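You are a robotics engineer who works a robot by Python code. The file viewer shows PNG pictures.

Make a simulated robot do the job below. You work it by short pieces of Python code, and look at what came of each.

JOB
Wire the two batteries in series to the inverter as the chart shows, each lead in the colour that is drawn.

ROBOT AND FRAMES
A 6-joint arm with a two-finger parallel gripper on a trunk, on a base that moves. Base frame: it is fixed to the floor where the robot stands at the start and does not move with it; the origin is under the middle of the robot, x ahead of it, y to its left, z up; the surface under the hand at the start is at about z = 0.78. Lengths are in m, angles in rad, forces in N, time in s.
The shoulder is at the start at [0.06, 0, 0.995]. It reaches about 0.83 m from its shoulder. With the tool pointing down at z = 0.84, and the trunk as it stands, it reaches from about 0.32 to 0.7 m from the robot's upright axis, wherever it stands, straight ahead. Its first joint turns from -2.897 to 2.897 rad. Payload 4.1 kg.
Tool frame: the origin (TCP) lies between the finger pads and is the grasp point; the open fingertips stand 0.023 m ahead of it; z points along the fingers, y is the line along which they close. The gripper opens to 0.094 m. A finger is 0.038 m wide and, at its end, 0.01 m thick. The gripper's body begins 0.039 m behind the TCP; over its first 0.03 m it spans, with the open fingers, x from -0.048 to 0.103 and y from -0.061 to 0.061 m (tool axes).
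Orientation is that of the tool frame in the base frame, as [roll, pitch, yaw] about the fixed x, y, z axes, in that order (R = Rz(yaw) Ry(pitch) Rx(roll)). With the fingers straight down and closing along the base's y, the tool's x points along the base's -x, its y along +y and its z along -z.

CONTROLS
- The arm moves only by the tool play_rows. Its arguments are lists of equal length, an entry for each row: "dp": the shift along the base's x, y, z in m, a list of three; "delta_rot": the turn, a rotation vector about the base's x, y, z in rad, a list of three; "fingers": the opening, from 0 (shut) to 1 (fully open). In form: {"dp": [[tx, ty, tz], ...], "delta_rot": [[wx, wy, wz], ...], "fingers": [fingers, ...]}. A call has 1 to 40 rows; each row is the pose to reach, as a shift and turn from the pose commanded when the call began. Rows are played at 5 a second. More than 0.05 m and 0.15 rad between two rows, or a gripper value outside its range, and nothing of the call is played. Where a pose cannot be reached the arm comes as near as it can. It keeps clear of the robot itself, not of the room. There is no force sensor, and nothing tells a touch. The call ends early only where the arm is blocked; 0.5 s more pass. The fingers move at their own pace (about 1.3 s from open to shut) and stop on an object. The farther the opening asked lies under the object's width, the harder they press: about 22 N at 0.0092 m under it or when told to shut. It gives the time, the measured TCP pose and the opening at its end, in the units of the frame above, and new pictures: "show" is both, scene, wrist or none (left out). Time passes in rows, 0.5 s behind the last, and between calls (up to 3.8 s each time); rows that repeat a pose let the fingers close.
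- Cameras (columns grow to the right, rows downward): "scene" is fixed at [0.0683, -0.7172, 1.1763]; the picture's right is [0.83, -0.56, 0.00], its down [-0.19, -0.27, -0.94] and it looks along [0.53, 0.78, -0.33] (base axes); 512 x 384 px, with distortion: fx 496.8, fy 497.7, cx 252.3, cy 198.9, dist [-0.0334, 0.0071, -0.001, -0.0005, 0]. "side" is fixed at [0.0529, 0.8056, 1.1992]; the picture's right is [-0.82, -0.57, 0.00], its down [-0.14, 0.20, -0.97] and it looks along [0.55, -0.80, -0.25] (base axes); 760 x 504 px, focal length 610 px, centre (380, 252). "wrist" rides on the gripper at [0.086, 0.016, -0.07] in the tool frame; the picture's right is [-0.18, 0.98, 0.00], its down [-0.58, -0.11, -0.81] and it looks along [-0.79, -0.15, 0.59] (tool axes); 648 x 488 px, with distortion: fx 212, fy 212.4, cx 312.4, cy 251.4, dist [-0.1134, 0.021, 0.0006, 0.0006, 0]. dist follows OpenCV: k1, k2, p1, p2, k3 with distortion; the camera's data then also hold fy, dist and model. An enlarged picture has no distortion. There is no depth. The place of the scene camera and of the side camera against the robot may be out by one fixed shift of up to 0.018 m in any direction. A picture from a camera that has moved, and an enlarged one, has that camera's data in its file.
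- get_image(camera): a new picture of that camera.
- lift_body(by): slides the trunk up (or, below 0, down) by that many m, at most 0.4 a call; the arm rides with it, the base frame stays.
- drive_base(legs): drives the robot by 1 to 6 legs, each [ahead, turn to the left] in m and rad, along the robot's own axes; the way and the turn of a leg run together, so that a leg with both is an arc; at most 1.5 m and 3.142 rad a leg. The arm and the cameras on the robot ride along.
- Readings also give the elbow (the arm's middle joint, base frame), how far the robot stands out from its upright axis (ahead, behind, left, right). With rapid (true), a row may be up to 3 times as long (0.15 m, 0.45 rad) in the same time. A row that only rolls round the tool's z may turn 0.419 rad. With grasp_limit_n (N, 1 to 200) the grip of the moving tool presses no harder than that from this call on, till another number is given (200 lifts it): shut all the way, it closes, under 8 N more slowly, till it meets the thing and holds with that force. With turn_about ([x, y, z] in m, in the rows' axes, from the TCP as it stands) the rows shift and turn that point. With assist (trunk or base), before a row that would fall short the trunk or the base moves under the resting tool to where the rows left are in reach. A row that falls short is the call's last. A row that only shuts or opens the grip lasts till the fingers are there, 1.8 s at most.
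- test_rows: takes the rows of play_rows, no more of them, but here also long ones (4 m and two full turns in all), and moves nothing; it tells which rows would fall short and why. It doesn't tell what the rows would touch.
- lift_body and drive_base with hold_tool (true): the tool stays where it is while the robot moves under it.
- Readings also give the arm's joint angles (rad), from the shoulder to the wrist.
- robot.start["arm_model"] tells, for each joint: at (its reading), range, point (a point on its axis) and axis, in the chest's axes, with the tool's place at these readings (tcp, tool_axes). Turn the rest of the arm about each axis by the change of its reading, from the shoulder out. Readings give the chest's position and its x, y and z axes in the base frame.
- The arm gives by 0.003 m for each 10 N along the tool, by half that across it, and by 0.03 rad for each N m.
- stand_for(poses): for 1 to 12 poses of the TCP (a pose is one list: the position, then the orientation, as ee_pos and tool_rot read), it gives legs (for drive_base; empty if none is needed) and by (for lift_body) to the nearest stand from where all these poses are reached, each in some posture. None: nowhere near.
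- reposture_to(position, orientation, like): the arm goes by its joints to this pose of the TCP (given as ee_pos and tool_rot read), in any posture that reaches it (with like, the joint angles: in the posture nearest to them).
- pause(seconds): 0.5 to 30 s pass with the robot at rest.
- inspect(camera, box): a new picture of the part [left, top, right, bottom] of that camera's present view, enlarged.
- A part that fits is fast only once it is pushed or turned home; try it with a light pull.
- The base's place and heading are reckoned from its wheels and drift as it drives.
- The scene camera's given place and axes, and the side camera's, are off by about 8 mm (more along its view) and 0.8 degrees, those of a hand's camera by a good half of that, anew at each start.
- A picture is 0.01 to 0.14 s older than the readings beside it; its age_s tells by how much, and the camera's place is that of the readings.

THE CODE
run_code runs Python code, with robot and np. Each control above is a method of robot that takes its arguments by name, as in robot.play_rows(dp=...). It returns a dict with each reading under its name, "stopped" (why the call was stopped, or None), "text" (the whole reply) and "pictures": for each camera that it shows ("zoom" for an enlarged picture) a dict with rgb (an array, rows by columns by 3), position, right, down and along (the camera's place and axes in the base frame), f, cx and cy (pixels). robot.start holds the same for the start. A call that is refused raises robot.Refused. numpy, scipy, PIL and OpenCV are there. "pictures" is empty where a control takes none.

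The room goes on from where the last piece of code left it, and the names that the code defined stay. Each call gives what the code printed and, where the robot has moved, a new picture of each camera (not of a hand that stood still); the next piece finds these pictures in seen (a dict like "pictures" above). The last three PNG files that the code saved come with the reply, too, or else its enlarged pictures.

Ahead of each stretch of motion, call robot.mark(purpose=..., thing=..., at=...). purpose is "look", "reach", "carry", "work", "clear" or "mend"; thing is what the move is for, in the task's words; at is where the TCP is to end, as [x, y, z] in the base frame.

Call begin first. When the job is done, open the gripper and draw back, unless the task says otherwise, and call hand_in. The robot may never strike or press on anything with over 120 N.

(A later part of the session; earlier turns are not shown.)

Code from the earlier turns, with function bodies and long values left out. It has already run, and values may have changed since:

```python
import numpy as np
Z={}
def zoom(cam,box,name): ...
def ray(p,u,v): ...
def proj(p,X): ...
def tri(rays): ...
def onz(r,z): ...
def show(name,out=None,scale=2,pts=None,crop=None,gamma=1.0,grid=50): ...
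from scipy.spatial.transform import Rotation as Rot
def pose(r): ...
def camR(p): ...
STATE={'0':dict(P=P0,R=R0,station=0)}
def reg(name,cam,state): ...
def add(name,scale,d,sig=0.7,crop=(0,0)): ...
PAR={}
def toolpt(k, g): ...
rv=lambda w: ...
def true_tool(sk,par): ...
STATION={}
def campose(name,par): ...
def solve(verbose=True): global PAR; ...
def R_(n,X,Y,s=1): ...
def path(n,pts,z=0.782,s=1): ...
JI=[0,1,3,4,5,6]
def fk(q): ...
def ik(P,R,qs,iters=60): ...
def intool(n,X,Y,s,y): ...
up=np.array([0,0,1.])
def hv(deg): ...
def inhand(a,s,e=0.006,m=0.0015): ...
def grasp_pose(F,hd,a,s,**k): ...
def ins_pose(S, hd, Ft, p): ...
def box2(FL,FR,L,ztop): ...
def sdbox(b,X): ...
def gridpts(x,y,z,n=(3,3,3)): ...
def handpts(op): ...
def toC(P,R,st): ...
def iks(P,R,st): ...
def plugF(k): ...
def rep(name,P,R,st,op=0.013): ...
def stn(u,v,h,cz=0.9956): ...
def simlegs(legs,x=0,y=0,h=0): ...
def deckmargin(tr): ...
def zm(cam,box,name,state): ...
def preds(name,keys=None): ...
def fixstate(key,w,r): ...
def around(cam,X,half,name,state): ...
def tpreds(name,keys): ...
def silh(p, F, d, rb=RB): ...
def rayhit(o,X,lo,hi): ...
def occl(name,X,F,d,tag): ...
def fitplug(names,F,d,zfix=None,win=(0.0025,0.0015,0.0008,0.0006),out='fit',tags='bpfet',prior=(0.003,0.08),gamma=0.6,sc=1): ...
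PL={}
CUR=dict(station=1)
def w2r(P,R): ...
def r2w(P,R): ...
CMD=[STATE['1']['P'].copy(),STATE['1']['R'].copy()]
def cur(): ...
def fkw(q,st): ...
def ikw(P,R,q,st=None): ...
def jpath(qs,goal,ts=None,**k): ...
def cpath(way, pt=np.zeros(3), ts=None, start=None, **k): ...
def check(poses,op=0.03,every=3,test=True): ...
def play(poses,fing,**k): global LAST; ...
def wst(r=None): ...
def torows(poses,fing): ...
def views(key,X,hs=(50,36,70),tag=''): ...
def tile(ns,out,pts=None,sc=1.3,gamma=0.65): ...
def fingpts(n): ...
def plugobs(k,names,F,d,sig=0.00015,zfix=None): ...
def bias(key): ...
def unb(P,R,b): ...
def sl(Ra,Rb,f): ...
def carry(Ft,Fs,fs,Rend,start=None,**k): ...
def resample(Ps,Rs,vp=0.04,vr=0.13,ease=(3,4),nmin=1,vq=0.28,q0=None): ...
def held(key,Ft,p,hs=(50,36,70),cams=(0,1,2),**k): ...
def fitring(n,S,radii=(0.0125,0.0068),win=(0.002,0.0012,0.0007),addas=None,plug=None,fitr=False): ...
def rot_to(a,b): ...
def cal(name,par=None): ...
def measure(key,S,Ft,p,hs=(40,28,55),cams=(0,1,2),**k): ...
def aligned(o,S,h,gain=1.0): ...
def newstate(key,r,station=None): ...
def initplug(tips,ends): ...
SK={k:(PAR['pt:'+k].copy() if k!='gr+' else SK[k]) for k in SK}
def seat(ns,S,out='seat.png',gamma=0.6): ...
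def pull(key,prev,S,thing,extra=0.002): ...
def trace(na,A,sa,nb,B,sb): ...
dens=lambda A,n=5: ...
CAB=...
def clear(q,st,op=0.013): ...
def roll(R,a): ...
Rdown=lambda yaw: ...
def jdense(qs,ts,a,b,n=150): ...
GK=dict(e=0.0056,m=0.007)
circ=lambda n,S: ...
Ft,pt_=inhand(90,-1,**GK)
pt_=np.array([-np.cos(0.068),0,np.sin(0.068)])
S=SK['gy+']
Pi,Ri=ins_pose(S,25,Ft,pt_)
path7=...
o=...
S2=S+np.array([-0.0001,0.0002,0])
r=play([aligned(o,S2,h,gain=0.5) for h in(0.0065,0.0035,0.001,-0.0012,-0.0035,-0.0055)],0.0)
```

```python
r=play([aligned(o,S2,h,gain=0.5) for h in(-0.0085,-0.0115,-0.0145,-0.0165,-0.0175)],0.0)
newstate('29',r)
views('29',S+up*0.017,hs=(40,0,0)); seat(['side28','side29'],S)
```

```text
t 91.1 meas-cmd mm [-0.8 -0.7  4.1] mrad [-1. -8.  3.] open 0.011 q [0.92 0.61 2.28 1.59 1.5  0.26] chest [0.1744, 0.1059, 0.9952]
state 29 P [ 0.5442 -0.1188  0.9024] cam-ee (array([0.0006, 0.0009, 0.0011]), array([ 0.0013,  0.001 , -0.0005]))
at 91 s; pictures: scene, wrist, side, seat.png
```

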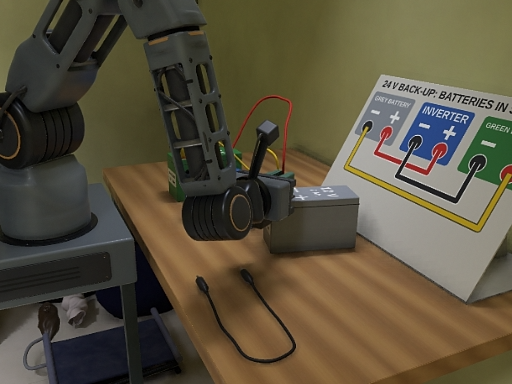

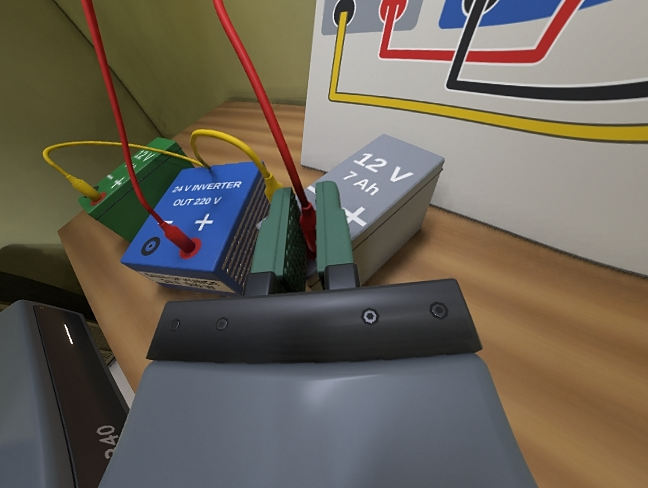

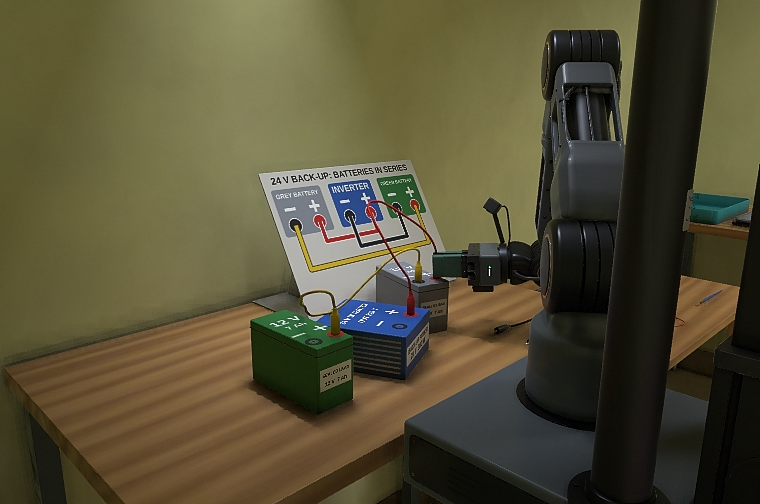

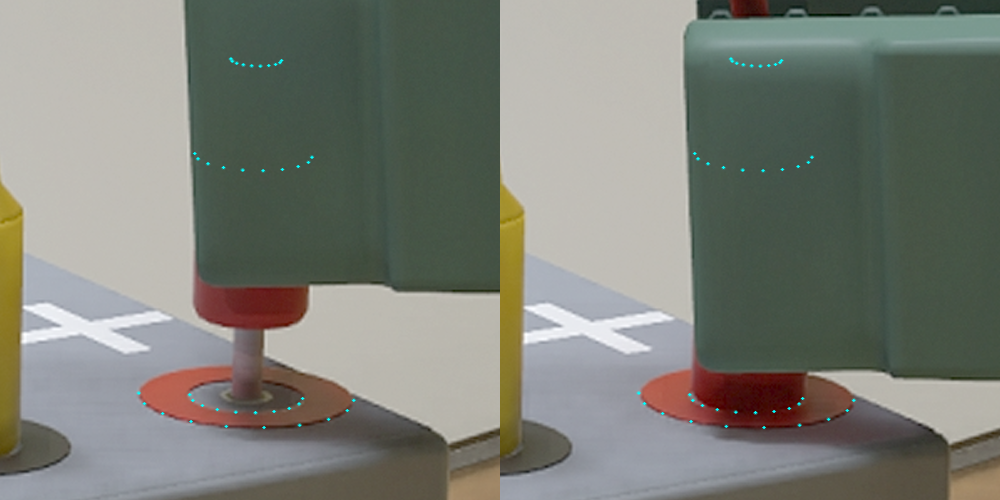

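```python
robot.mark(purpose='work',thing='light pull on red plug in grey battery +',at=aligned(o,S2,-0.0131,gain=0.5)[0].round(3).tolist())
r=play([aligned(o,S2,h,gain=0.5) for h in(-0.0152,-0.0138,-0.0131)],0.0)
newstate('30',r)
views('30',S+up*0.017,hs=(40,0,0)); seat(['side29','side30'],S)
# mark the floor the base would cover on earlier wrist pictures
st=wst(); Rb=rv([0,0,st[2]]); back=0.14
outl=[np.array([st[0],st[1],0.0])+Rb@np.array([x-back,y,0]) for x,y in[(x,0.272) for x in np.linspace(-0.26,0.26,9)]+[(-0.26,y) for y in np.linspace(0.272,-0.27,9)]+[(x,-0.27) for x in np.linspace(-0.26,0.26,9)]]
print(np.round(outl[0],2),np.round(outl[17],2))
for n in('W7','W21'):
    p=cal(n); show(n,n+'o.png',1.4,pts=[proj(p,X) for X in outl if (X-p['position'])@p['along']>0.25],gamma=0.7)
print([onz(R_('W7',x,y),z).round(2) for x,y,z in[(392,150,0),(398,215,0.0),(497,198,0.35),(462,75,0.35),(510,150,0.05)]])
```

```text
t 91.8 meas-cmd mm [-0.5 -0.5 -0.2] mrad [-4.  0. -1.] open 0.011 q [0.92 0.6  2.28 1.59 1.49 0.26] chest [0.1746, 0.1068, 0.994]
state 30 P [ 0.545  -0.1195  0.9019] cam-ee (array([ 0.0016, -0.0009, -0.0001]), array([-0.0013,  0.0021, -0.0003]))
[-0.17  0.45  0.  ] [-0.27 -0.09  0.  ]
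[array([0.02, 1.9 , 0.  ]), array([-0.72,  4.96,  0.  ]), array([-1.42,  2.77,  0.35]), array([0.06, 0.75, 0.35]), array([-1.15,  2.09,  0.05])]
at 92 s; pictures: scene, wrist, side, seat.png, W7o.png, W21o.png
```

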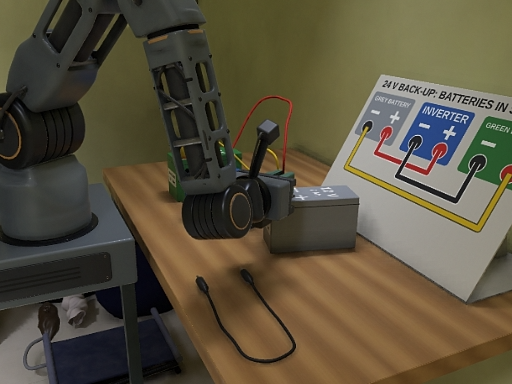

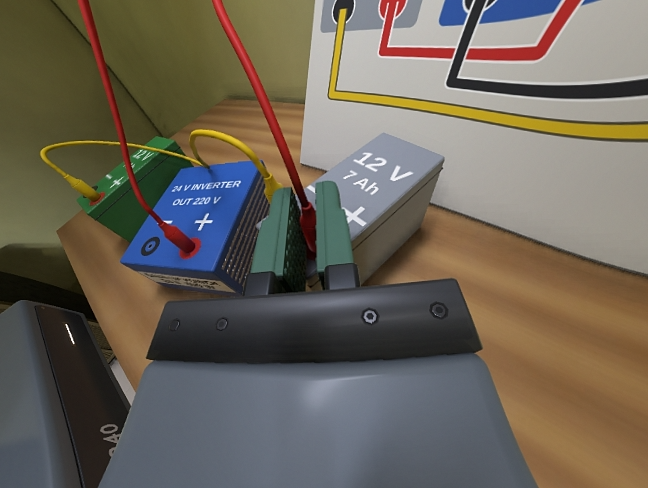

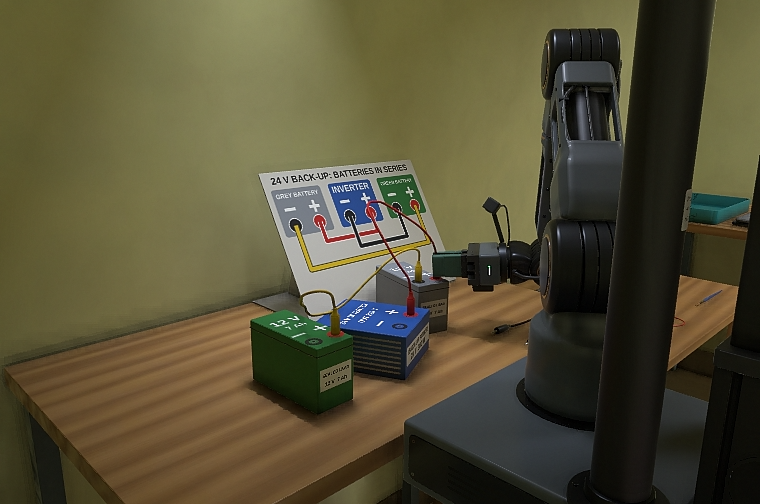

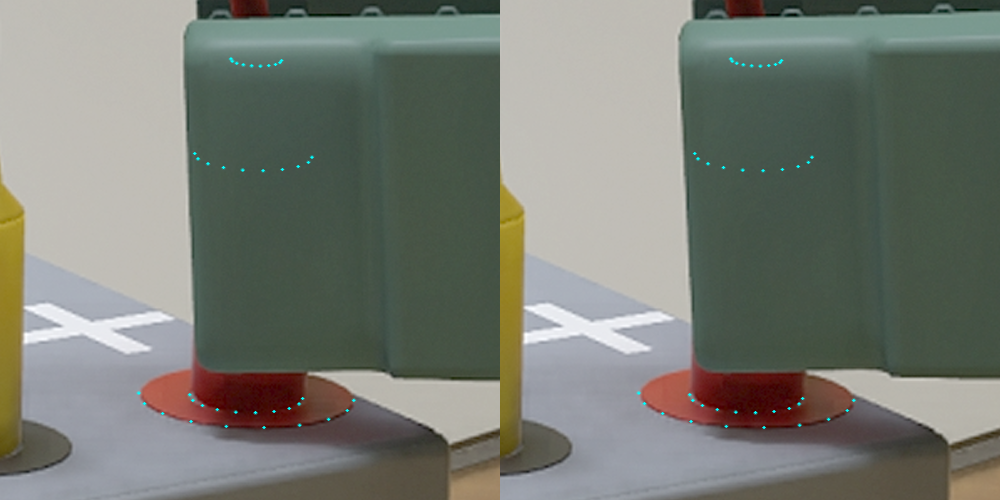

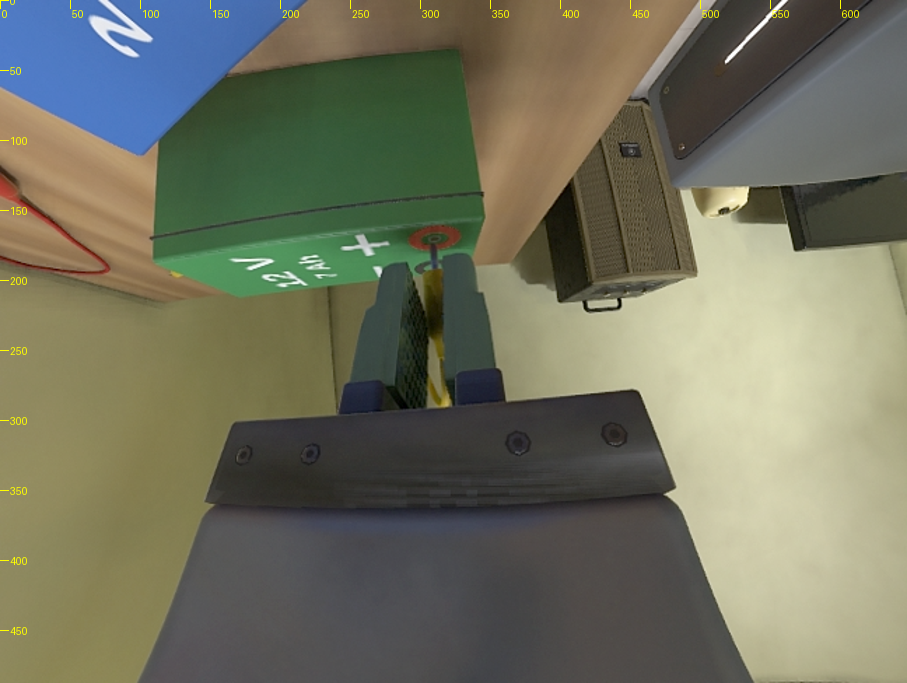

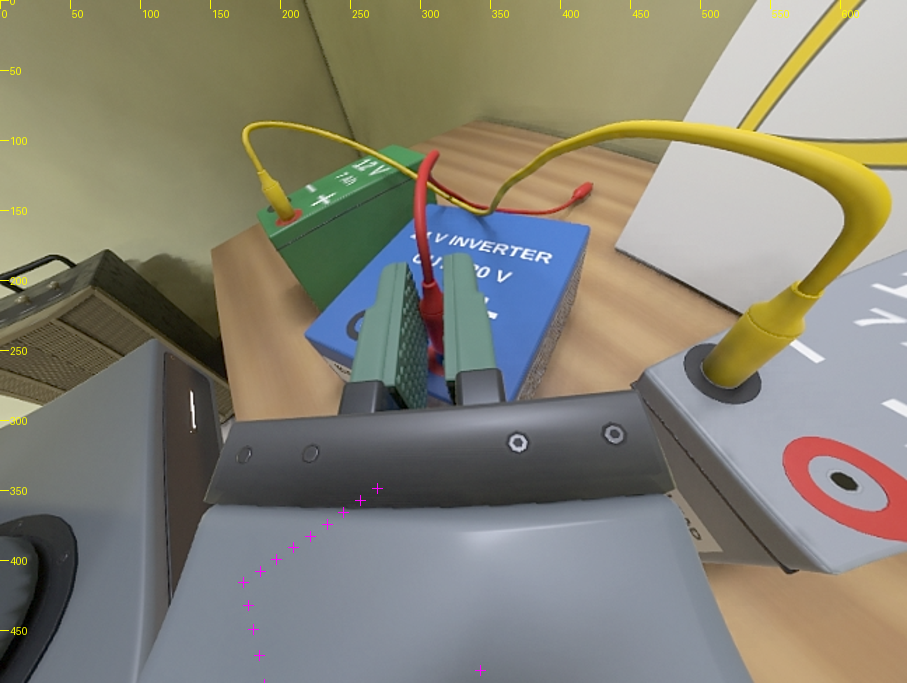

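```python
Z['S30']=robot.get_image(camera='side')['pictures']['side']; reg('S30','side','30'); Z['C30']=robot.get_image(camera='scene')['pictures']['scene']; reg('C30','scene','30')
RA=trace('W30',[(160,221),(135,175),(118,120),(100,60),(85,5)],1,'S30',[(411,293),(409,277),(398,262),(383,240),(373,215),(369,203)],1); print(RA.round(3))
RB_=trace('C30',[(250,112),(262,99),(278,96),(289,103),(286,130),(283,160)],1,'S30',[(373,215),(369,203),(375,200),(395,207),(420,226),(435,243),(437,252)],1); print(RB_.round(3))
CAB['rcab']=dens(np.vstack([SK['in+']+up*0.039,RA,RB_,SK['gy+']+up*0.039]),5)
CAB['rplug']=np.vstack([np.linspace(SK[k],SK[k]+up*0.039,6) for k in('in+','gy+')])
st0=wst()
for back,dz in((0.0,0.12),(0.09,0),(0.12,0)):
    st=(st0[0]-back*np.cos(st0[2]),st0[1]-back*np.sin(st0[2]),st0[2],st0[3]+dz); print('back',back,dz)
    for k,hds in(('in-',(-35,-50,-62)),('gr-',(-30,-45,-60))):
        for h in hds:
            for nm,ih in(('tilt',inhand(33,1)),('hor',inhand(90,-1,**GK))):
                P_,R__=ins_pose(SK[k],h,*ih); s=iks(P_,R__,st); s=[q for q in s if q[5]>0]
                if s: print('  ',k,nm,h,s[0][JI].round(2).tolist(),[c for c in clear(s[0],st,0.024) if c[1:] not in(('fing','inv'),('fing','green'))][:3])
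```

```text
[[0.533 0.018 0.89 ]
 [0.547 0.021 0.925]
 [0.568 0.028 0.955]
 [0.585 0.029 0.981]
 [0.598 0.025 0.999]]
[[ 0.56  -0.012  1.001]
 [ 0.609  0.02   1.014]
 [ 0.622 -0.01   1.022]
 [ 0.624 -0.038  1.014]
 [ 0.588 -0.077  0.979]
 [ 0.56  -0.106  0.938]]
back 0.0 0.12
   in- hor -35 [-0.77, 1.25, 2.47, -1.88, 1.77, 0.55] [(-0.052, 'wrist', 'deck'), (-0.049, 'fore', 'deck'), (0.014, 'body', 'inv')]
   in- hor -50 [-0.83, 1.18, 2.37, -1.61, 1.59, 0.41] [(-0.025, 'wrist', 'deck'), (-0.022, 'fore', 'deck'), (0.013, 'body', 'inv')]
   in- hor -62 [-0.82, 1.14, 2.27, -1.42, 1.53, 0.27] [(0.004, 'wrist', 'deck'), (0.007, 'body', 'green'), (0.007, 'fore', 'deck')]
   gr- tilt -30 [-0.93, 0.48, 2.43, -1.5, 0.55, 2.71] [(0.009, 'fing', 'yplug'), (0.019, 'fing', 'ycab'), (0.042, 'body', 'ycab')]
   gr- hor -30 [-1.2, 1.05, 2.24, -1.6, 1.57, 0.14] [(0.009, 'fing', 'yplug'), (0.009, 'wrist', 'deck'), (0.014, 'fing', 'ycab')]
   gr- tilt -45 [-0.95, 0.53, 2.32, -1.16, 0.63, 2.63] [(0.012, 'fing', 'yplug'), (0.023, 'fing', 'ycab'), (0.048, 'body', 'ycab')]
   gr- hor -45 [-1.18, 1.05, 2.08, -1.35, 1.57, -0.01] [(0.012, 'fing', 'yplug'), (0.017, 'fing', 'ycab'), (0.03, 'body', 'green')]
   gr- tilt -60 [-0.94, 0.57, 2.21, -0.91, 0.74, 2.61] [(0.017, 'fing', 'yplug'), (0.027, 'fing', 'ycab'), (0.054, 'body', 'ycab')]
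   gr- hor -60 [-1.13, 1.08, 1.92, -1.14, 1.63, -0.13] [(0.018, 'fing', 'yplug'), (0.022, 'fing', 'ycab'), (0.03, 'body', 'green')]
back 0.09 0
   in- tilt -35 [-0.27, 0.12, 2.48, -1.36, 0.37, 1.96] [(0.033, 'fing', 'rplug'), (0.041, 'fing', 'rcab'), (0.053, 'body', 'ycab')]
   in- tilt -50 [-0.34, 0.18, 2.4, -1.14, 0.54, 2.04] [(0.038, 'fing', 'rplug'), (0.042, 'body', 'yplug'), (0.046, 'body', 'green')]
   in- hor -50 [-0.58, 0.69, 2.43, -1.86, 1.56, -0.02] [(0.013, 'body', 'inv'), (0.027, 'body', 'green'), (0.039, 'fing', 'rplug')]
   in- tilt -62 [-0.37, 0.23, 2.32, -1.0, 0.67, 2.11] [(0.029, 'body', 'ycab'), (0.031, 'body', 'yplug'), (0.032, 'cam', 'green')]
   in- hor -62 [-0.61, 0.72, 2.3, -1.63, 1.56, -0.13] [(0.007, 'body', 'green'), (0.014, 'body', 'inv'), (0.018, 'wrist', 'green')]
   gr- tilt -30 [-0.72, 0.23, 2.22, -0.96, 0.62, 1.85] [(0.009, 'fing', 'yplug'), (0.019, 'fing', 'ycab'), (0.042, 'body', 'ycab')]
   gr- hor -30 [-0.93, 0.64, 2.29, -1.86, 1.51, -0.2] [(0.009, 'fing', 'yplug'), (0.014, 'fing', 'ycab'), (0.031, 'body', 'green')]
   gr- tilt -45 [-0.75, 0.3, 2.11, -0.84, 0.79, 1.99] [(0.012, 'fing', 'yplug'), (0.023, 'fing', 'ycab'), (0.048, 'body', 'ycab')]
   gr- hor -45 [-0.95, 0.71, 2.11, -1.58, 1.57, -0.32] [(0.012, 'fing', 'yplug'), (0.017, 'fing', 'ycab'), (0.03, 'body', 'green')]
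   gr- tilt -60 [-0.76, 0.38, 1.99, -0.73, 0.95, 2.12] [(0.017, 'fing', 'yplug'), (0.027, 'fing', 'ycab'), (0.054, 'body', 'ycab')]
   gr- hor -60 [-0.94, 0.78, 1.92, -1.35, 1.67, -0.43] [(0.018, 'fing', 'yplug'), (0.022, 'fing', 'ycab'), (0.03, 'body', 'green')]
back 0.12 0
   in- tilt -35 [-0.24, 0.19, 2.38, -1.3, 0.36, 1.88] [(0.033, 'fing', 'rplug'), (0.041, 'fing', 'rcab'), (0.053, 'body', 'ycab')]
   in- hor -35 [-0.43, 0.68, 2.49, -2.27, 1.59, 0.02] [(0.014, 'body', 'inv'), (0.033, 'fing', 'rplug'), (0.038, 'fing', 'rcab')]
   in- tilt -50 [-0.31, 0.24, 2.3, -1.11, 0.54, 1.97] [(0.038, 'fing', 'rplug'), (0.042, 'body', 'yplug'), (0.046, 'body', 'green')]
   in- hor -50 [-0.53, 0.7, 2.35, -1.92, 1.54, -0.08] [(0.013, 'body', 'inv'), (0.027, 'body', 'green'), (0.039, 'fing', 'rplug')]
   in- tilt -62 [-0.34, 0.3, 2.22, -0.98, 0.67, 2.05] [(0.029, 'body', 'ycab'), (0.031, 'body', 'yplug'), (0.032, 'cam', 'green')]
   in- hor -62 [-0.56, 0.74, 2.21, -1.68, 1.55, -0.19] [(0.007, 'body', 'green'), (0.014, 'body', 'inv'), (0.018, 'wrist', 'green')]
   gr- tilt -30 [-0.67, 0.29, 2.13, -0.94, 0.61, 1.78] [(0.009, 'fing', 'yplug'), (0.019, 'fing', 'ycab'), (0.042, 'body', 'ycab')]
   gr- hor -30 [-0.86, 0.66, 2.23, -1.92, 1.48, -0.24] [(0.009, 'fing', 'yplug'), (0.014, 'fing', 'ycab'), (0.031, 'body', 'green')]
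   gr- tilt -45 [-0.7, 0.36, 2.02, -0.84, 0.79, 1.93] [(0.012, 'fing', 'yplug'), (0.023, 'fing', 'ycab'), (0.048, 'body', 'ycab')]
   gr- hor -45 [-0.89, 0.73, 2.05, -1.64, 1.55, -0.36] [(0.012, 'fing', 'yplug'), (0.017, 'fing', 'ycab'), (0.03, 'body', 'green')]
   gr- tilt -60 [-0.71, 0.44, 1.9, -0.73, 0.95, 2.06] [(0.017, 'fing', 'yplug'), (0.027, 'fing', 'ycab'), (0.054, 'body', 'ycab')]
   gr- hor -60 [-0.88, 0.81, 1.85, -1.41, 1.66, -0.47] [(0.018, 'fing', 'yplug'), (0.022, 'fing', 'ycab'), (0.03, 'body', 'green')]
at 92 s; pictures: none, as the robot has not moved
```

```python
Pc,Rc=cur(); zb=-Rc[:,2]*[1,1,0]; P1_=Pc+zb*0.016+up*0.003; P2_=Pc+zb*0.03+up*0.012
robot.mark(purpose='clear',thing='red plug in grey battery +',at=P2_.round(3).tolist())
r=play([cur()]+cpath([(P1_,Rc),(P2_,Rc)],vp=0.012,ease=(2,1)),0.27)
oldP,oldR=true_tool('30',PAR); oldst=wst(); 
robot.mark(purpose='reach',thing='black lead, first plug',at=[0.378,-0.162,0.809])
r=robot.drive_base(legs=[[-0.12,0.0]]); LAST=r; print(r['text'])
STATION[2]=tuple(r['chest position'][:2]); CUR['station']=2
e=PAR['base:1']; c1=np.array([*STATION[1],0]); c2=np.array([*STATION[2],0]); dd=c1+rv([0,0,e[2]])@(c2-c1)+np.array([e[0],e[1],0])-c2
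PAR['base:2']=np.array([dd[0],dd[1],e[2]])
newstate('31',r); CMD[0],CMD[1]=STATE['31']['P'].copy(),STATE['31']['R'].copy(); STATE['31']['cmd']=cur()
```

```text
t 94.0 meas-cmd mm [ 0.  -1.4  1.2] mrad [-4.  1.  1.] open 0.0253 q [1.01 0.56 2.29 1.5  1.51 0.29] chest [0.1742, 0.1069, 0.9942]
t: 95.5
ee_pos: [0.4004, -0.1108, 0.9148]
tool_rot: [-3.127, -1.493, 0.418]
opening: 0.0253
joint angles: [1.005, 0.559, 0.0, 2.293, 1.504, 1.511, 0.291]
elbow: [0.1877, -0.0648, 1.2407]
trunk travel left (down, up): [-0.425, 0.165]
robot x, y, heading: [0.059, 0.1274, -0.172]
stands out: [0.413, 0.258, 0.272, 0.336]
chest position: [0.0555, 0.1282, 0.9943]
chest axes: [[0.9845, -0.1751, 0.0002], [0.1751, 0.9845, 0.0], [-0.0002, 0.0, 1.0]]
state 31 P [ 0.4005 -0.1111  0.9144] cam-ee (array([ 0.0001, -0.0005, -0.0007]), array([-0.0004, -0.0006,  0.0044]))
at 95 s; pictures: scene, wrist, side
```

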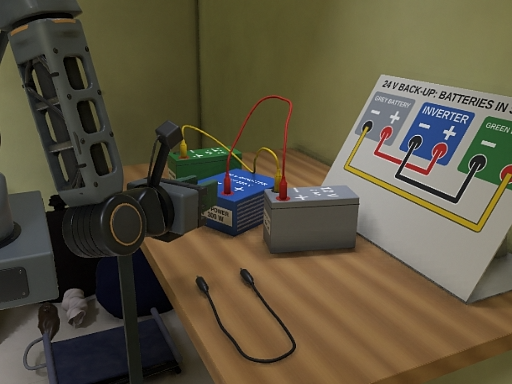

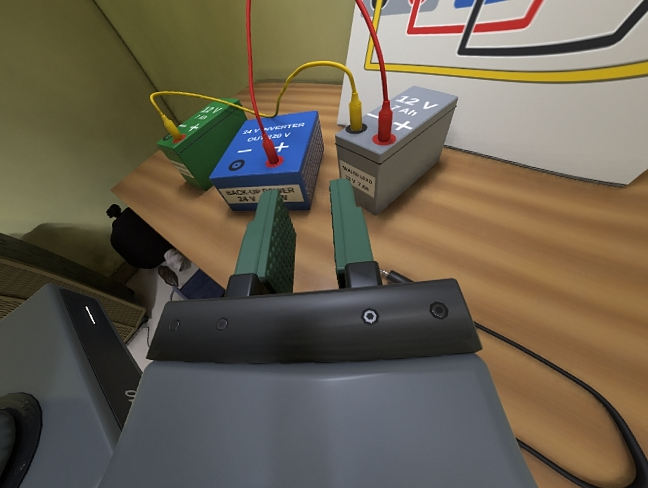

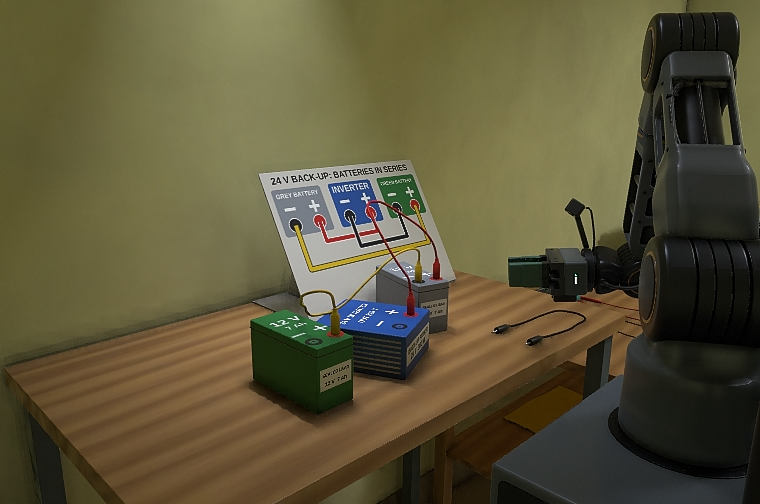

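```python
zm('wrist',[200,90,400,240],'w31','31'); around('wrist',SK['in-'],40,'w31s','31')
P,R=true_tool('31',PAR); around('side',P+R@[0,0,-0.03],60,'s31','31')
pr=preds('w31',['in-','iTL','iBL','iTR','iBR','yTL','yBL','yTR','yBR','ysFL','ysFR']); show('w31','a1.png',2,pts=list(pr.values()),gamma=0.7); print({k:((v+.5)*2-.5).round(0).tolist() for k,v in pr.items()})
q_=proj(cal('s31'),P+R@PAR['pt:H:led']); show('s31','a2.png',1.5,pts=[q_]+fingpts('s31')[:8],gamma=0.7); print(q_*1.5+.25)
fitring('w31s',SK['in-'],radii=(0.012,0.0064),win=(0.004,0.002,0.001,0.0007)); print(SK['in-'])
```

```text
{'iBL': [224.0, 756.0], 'iBR': [674.0, 749.0], 'iTL': [156.0, 666.0], 'iTR': [641.0, 647.0], 'in-': [263.0, 521.0], 'yBL': [899.0, 614.0], 'yBR': [1088.0, 722.0], 'yTL': [888.0, 495.0], 'yTR': [1097.0, 601.0], 'ysFL': [858.0, 392.0], 'ysFR': [1129.0, 517.0]}
[883.50753663 414.71687482]
ring w31s  [0.5179 0.0693 0.8502] 96 med px 0.23 
[0.51771894 0.0725727  0.85019883]
at 95 s; pictures: a1.png, a2.png
```

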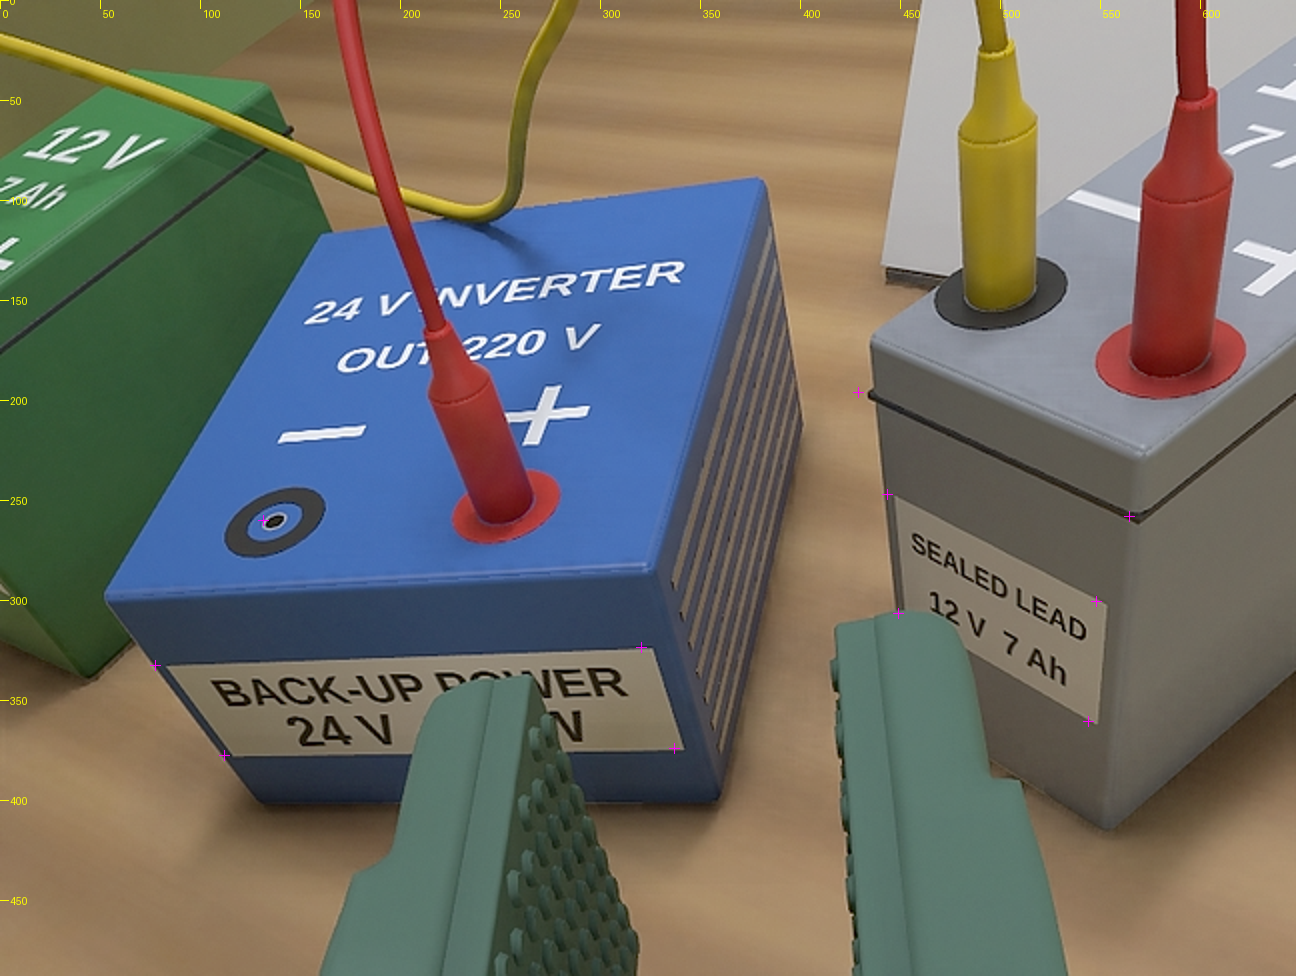

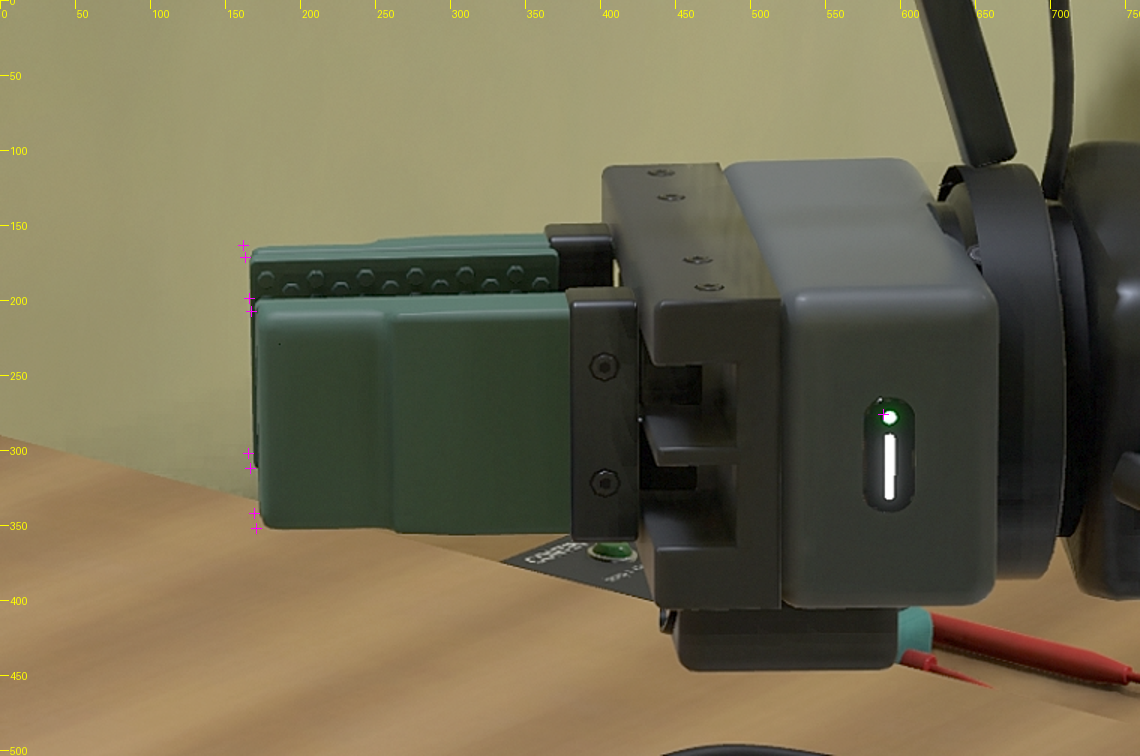

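```python
add('w31',2,{'in-':(274,521.5),'iTL':(167,666),'iBL':(233,756),'iTR':(652,648),'iBR':(683,749),'yTL':(895,497),'yTR':(1106,604),'yBR':(1097,724),'ysFL':(869,395),'ysFR':(1138,520)},0.8)
add('s31',1.5,{'H:led':(889.5,417),'T:s+a':(661,173),'T:s+b':(671,197),'T:s-b':(698,260),'T:s-a':(709,287)},0.8)
SD=solve(False)
for k in['base:1','base:2','wrist','st:31','zt','zb','zi','pt:in-','pt:gr-','pt:gr+']: print(k,PAR[k].round(4),(SD[k]*1000).round(1))
for k in SK: SK[k]=PAR['pt:'+k].copy()
zm('side',[480,305,560,358],'k31s','31'); zm('scene',[185,255,265,315],'k31c','31')
for k in('k2','k1'):
    F,hd=plugF(k); F[2]=0.7868; PL[k]=fitplug(['k31s','k31c'],F,hv(hd),out='fit'+k)
F,d=PL['k1']; hd=np.degrees(np.arctan2(d[1],d[0]))
TKW=dict(e=0.0064,m=0.002)
Pg,Rg=grasp_pose(F,hd,33,1,**TKW); Ppre=Pg+up*0.022-hv(hd)*0.004
Pc,Rc=cur(); print(Pc,np.degrees(Rot.from_matrix(Rg@Rc.T).magnitude()))
pathK=cpath([(Ppre+np.array([0.002,0.004,0.035]),sl(Rc,Rg,0.8)),(Ppre,Rg)],vp=0.025,vr=0.11); print(len(pathK)); _=check(pathK,op=0.026,every=2)
```

```text
rms 0.54 its 1
  out w1 gBL [-3.1 -1.3]
base:1 [-0.0009  0.0031 -0.003 ] [0.7 0.8 1.8]
base:2 [-0.0027  0.0028  0.0004] [0.9 1.4 2.9]
wrist [-0.0036  0.0011  0.0034  0.0022 -0.0066  0.0055] [0.3 0.2 0.4 0.9 1.2 1.1]
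st:31 [-0.      0.      0.0004  0.0007 -0.0017 -0.    ] [0.4 0.4 0.3 1.2 1.2 1.5]
zt [0.7808] [0.6]
zb [0.874] [0.4]
zi [0.85] [0.4]
pt:in- [0.5176 0.0723 0.85  ] [0.6 0.6 0.4]
pt:gr- [0.5459 0.2373 0.874 ] [0.7 0.6 0.4]
pt:gr+ [0.5393 0.1998 0.8741] [0.7 0.6 0.4]
F [ 0.454  -0.149   0.7863] d [ 0.256  0.966 -0.014] hd 75.1 {'k31s': (56, 0.18), 'k31c': (46, 0.14)}
F [ 0.3862 -0.1321  0.7863] d [ 0.253  0.967 -0.01 ] hd 75.3 {'k31s': (52, 0.16), 'k31c': (47, 0.15)}
[ 0.39787397 -0.10816211  0.91442664] 57.48449483003142
13
0 [ 0.397 -0.111  0.914] [1.01 0.56 2.27 1.48 1.51 0.31]  [(0.092, 'body', 'table'), (0.105, 'wrist', 'table')]
2 [ 0.393 -0.124  0.91 ] [1.02 0.58 2.17 1.33 1.5  0.35]  [(0.091, 'body', 'table'), (0.106, 'wrist', 'table')]
4 [ 0.387 -0.142  0.899] [1.02 0.64 2.01 1.13 1.51 0.41]  [(0.085, 'body', 'table'), (0.093, 'fing', 'table')]
6 [ 0.382 -0.155  0.884] [1.   0.7  1.87 0.94 1.52 0.43]  [(0.076, 'body', 'table'), (0.076, 'fing', 'table')]
8 [ 0.379 -0.162  0.866] [0.96 0.75 1.76 0.77 1.53 0.44]  [(0.057, 'fing', 'table'), (0.065, 'body', 'table')]
10 [ 0.378 -0.166  0.843] [0.93 0.81 1.69 0.65 1.52 0.42]  [(0.034, 'fing', 'table'), (0.047, 'body', 'table')]
12 [ 0.377 -0.167  0.83 ] [0.91 0.84 1.66 0.6  1.5  0.42]  [(0.021, 'fing', 'table'), (0.037, 'body', 'table')]
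every row is in reach
at 95 s; pictures: scene, wrist, side, fitk2.png, fitk1.png
```

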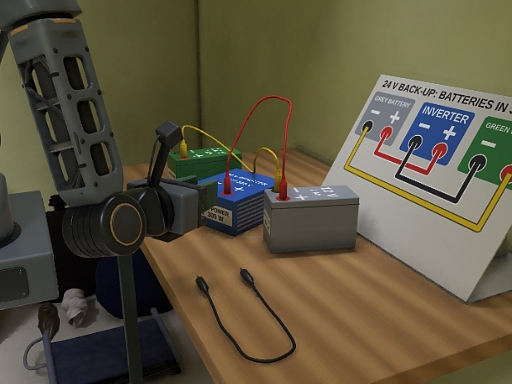

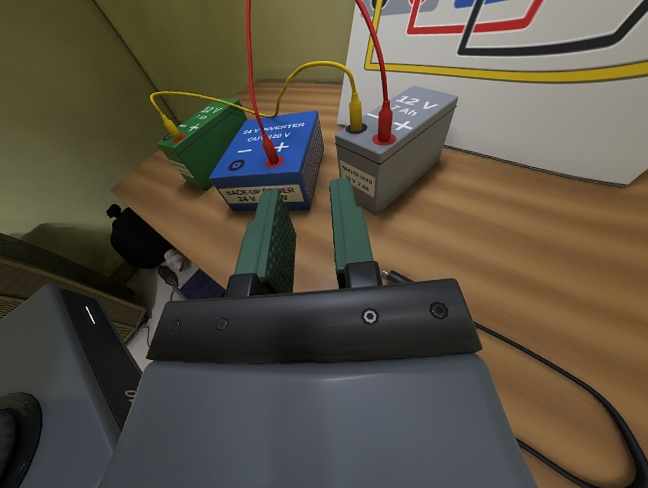

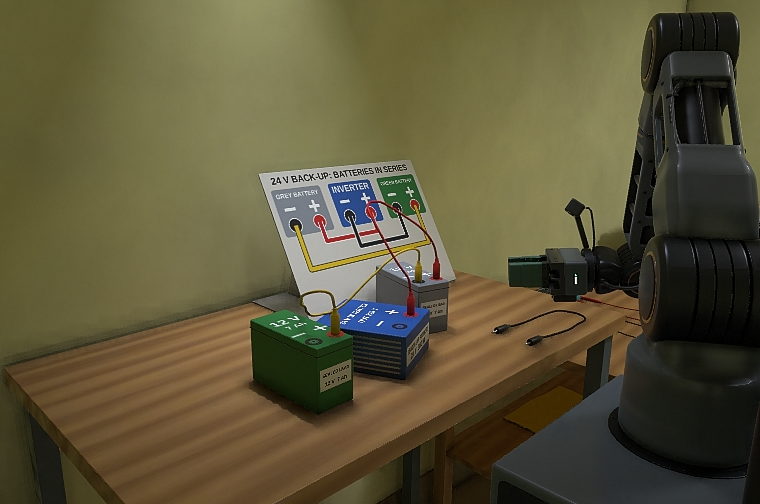

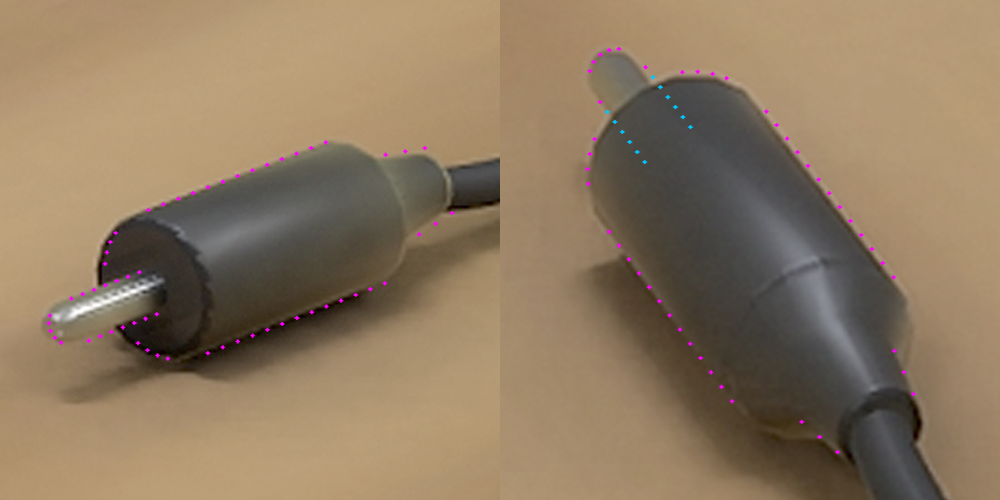

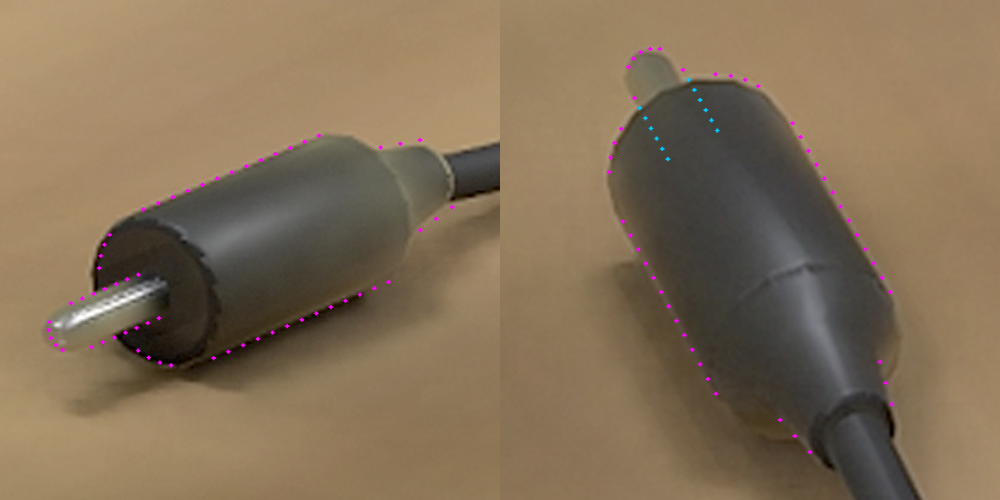

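```python
robot.mark(purpose='reach',thing='black lead, first plug',at=Pg.round(3).tolist())
r=play(pathK,0.29)
newstate('32',r)
ns=views('32',F-0.01*d+up*0.005,hs=(50,0,70))
F3,d3=fitplug(ns[1:],F,d,zfix=0.7866,out='f2',win=(0.004,0.003,0.0015,0.001,0.0006),sc=1.3)
F4,d4=fitplug(ns,F3,d3,sc=1.3)
print(bias('32')[0])
```

```text
t 98.4 meas-cmd mm [-0.8  1.4 -0.7] mrad [-3.  2.  6.] open 0.0273 q [0.91 0.84 1.67 0.6  1.5  0.41] chest [0.0559, 0.1281, 0.9943]
state 32 P [ 0.3792 -0.1684  0.8304] cam-ee (array([ 0.0004, -0.0008,  0.0016]), array([ 0.0016, -0.0007, -0.0022]))
F [ 0.386  -0.131   0.7866] d [0.24  0.971 0.018] hd 76.1 {'wrist32': (57, 0.13)}
F [ 0.3861 -0.131   0.7868] d [0.242 0.97  0.009] hd 76.0 {'side32': (58, 0.12), 'wrist32': (57, 0.14)}
[-5.80129051e-04  1.04544128e-03  9.67330812e-05]
at 98 s; pictures: scene, wrist, side, f2.png, fit.png
```

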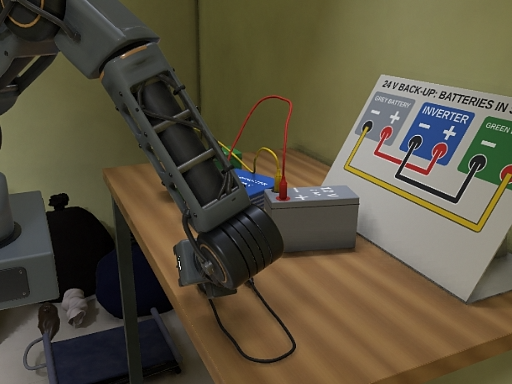

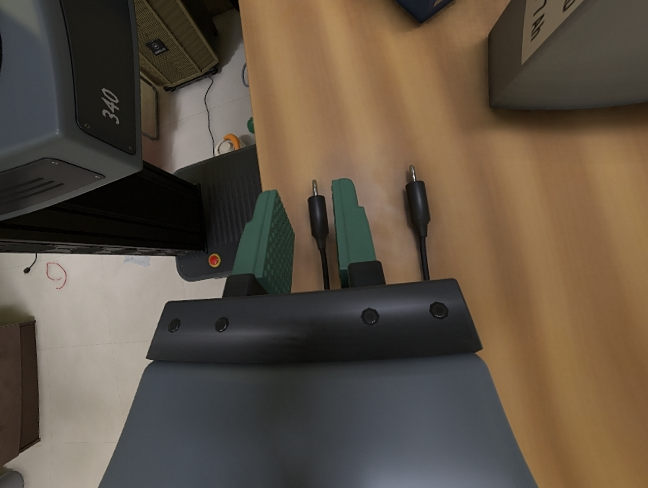

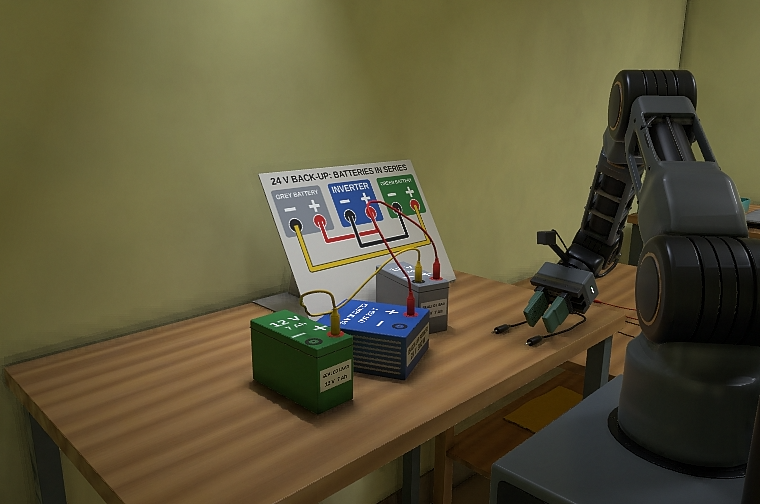

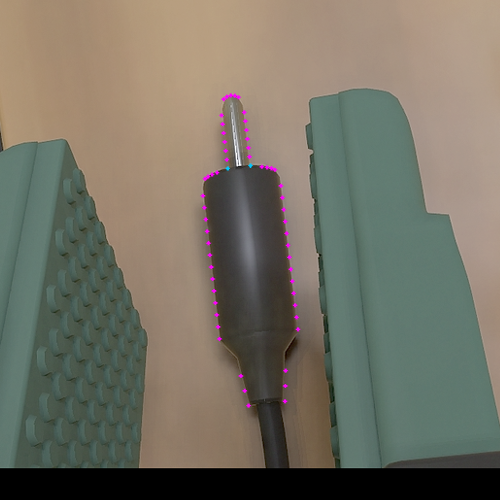

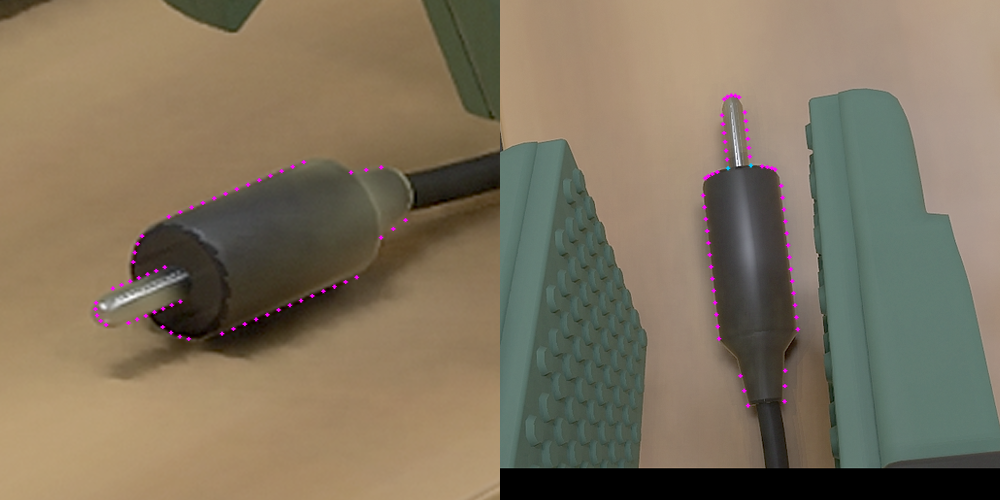

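```python
F=np.array([0.386,-0.131,0.7866]);hd=75.8
Pg,Rg=grasp_pose(F,hd,33,1,**TKW)
b=bias('32'); b=(b[0]*0.9,np.eye(3)); tgt=unb(Pg,Rg,b)
r=play(cpath([(tgt[0]+up*0.010,tgt[1]),tgt],vp=0.008,ease=(1,3)),0.25)
r=play([cur()],0.0)
newstate('33',r)
o=held('33',*inhand(33,1,**TKW),cams=(0,2),prior=(0.001,0.02),sc=1.3)
Ft,pt_=o[0]*[1,0,1],o[1]*[1,0,1]
S=SK['in-']; Pi,Ri=ins_pose(S,-40,Ft,pt_)
print(np.degrees(Rot.from_matrix(Ri@cur()[1].T).magnitude()))
Fc=cur()[0]+cur()[1]@Ft
path8=carry(Ft,[Fc+[0.002,0.004,0.028],(0.415,-0.075,0.865),(0.455,0.0,0.895),(0.495,0.06,0.897),S+up*0.022],[0.02,0.3,0.65,0.93,1],Ri,vp=0.025,vr=0.1)
print(len(path8));_=check(path8,op=0.013,every=2)
```

```text
t 99.9 meas-cmd mm [-0.5 -1.1  0.7] mrad [-3.  2. -2.] open 0.0231 q [0.9  0.89 1.66 0.61 1.47 0.39] chest [0.0559, 0.1281, 0.9943]
t 100.6 meas-cmd mm [-0.5 -1.2  0.6] mrad [-3.  1.  6.] open 0.0118 q [0.9  0.89 1.66 0.6  1.47 0.39] chest [0.0559, 0.1281, 0.9943]
state 33 P [ 0.3809 -0.1662  0.8093] cam-ee (array([0.0002, 0.001 , 0.0002]), array([ 0.0018, -0.002 ,  0.0006]))
F [ 0.3863 -0.1314  0.7868] d [0.225 0.974 0.008] hd 77.0 {'side33': (50, 0.09), 'wrist33': (28, 0.08)}
in hand [-0.0009  0.0001  0.0398] [ 0.552 -0.014  0.833] a 33.5 C2 margin 0.0031
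106.80731872288324
24
0 [ 0.379 -0.162  0.815] [0.9  0.87 1.66 0.6  1.47 0.39]  [(0.005, 'fing', 'table'), (0.021, 'body', 'table')]
2 [ 0.382 -0.156  0.842] [0.88 0.78 1.71 0.59 1.47 0.39]  [(0.032, 'fing', 'table'), (0.051, 'body', 'table')]
4 [ 0.391 -0.137  0.869] [0.81 0.62 1.82 0.56 1.36 0.34]  [(0.057, 'fing', 'table'), (0.085, 'body', 'table')]
6 [ 0.403 -0.111  0.889] [0.72 0.48 1.93 0.53 1.23 0.31]  [(0.077, 'fing', 'table'), (0.104, 'body', 'grey')]
8 [ 0.414 -0.084  0.905] [0.63 0.34 2.03 0.5  1.1  0.3 ]  [(0.093, 'body', 'rplug'), (0.093, 'fing', 'table')]
10 [ 0.425 -0.057  0.919] [0.52 0.22 2.12 0.44 0.96 0.31]  [(0.089, 'body', 'rcab'), (0.093, 'body', 'rplug')]
12 [ 0.435 -0.029  0.929] [0.39 0.12 2.19 0.36 0.82 0.37]  [(0.082, 'fing', 'rplug'), (0.083, 'body', 'rcab')]
14 [ 0.447 -0.001  0.934] [0.24 0.04 2.26 0.22 0.68 0.5 ]  [(0.062, 'fing', 'rplug'), (0.066, 'body', 'rcab')]
16 [0.458 0.028 0.934] [ 0.08  0.    2.31 -0.02  0.55  0.73]  [(0.047, 'fing', 'rplug'), (0.051, 'fing', 'rcab')]
18 [0.47  0.057 0.933] [-0.09 -0.    2.35 -0.4   0.47  1.09]  [(0.048, 'fing', 'rplug'), (0.049, 'fing', 'rcab')]
20 [0.485 0.077 0.927] [-0.21  0.04  2.35 -0.8   0.46  1.47]  [(0.047, 'fing', 'rplug'), (0.05, 'fing', 'inv')]
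22 [0.498 0.086 0.909] [-0.26  0.13  2.35 -1.06  0.45  1.71]  [(0.03, 'fing', 'inv'), (0.038, 'fing', 'rplug')]
23 [0.5   0.087 0.905] [-0.27  0.15  2.34 -1.11  0.46  1.76]  [(0.026, 'fing', 'inv'), (0.037, 'fing', 'rplug')]
every row is in reach
at 101 s; pictures: scene, wrist, side, fit.png
```

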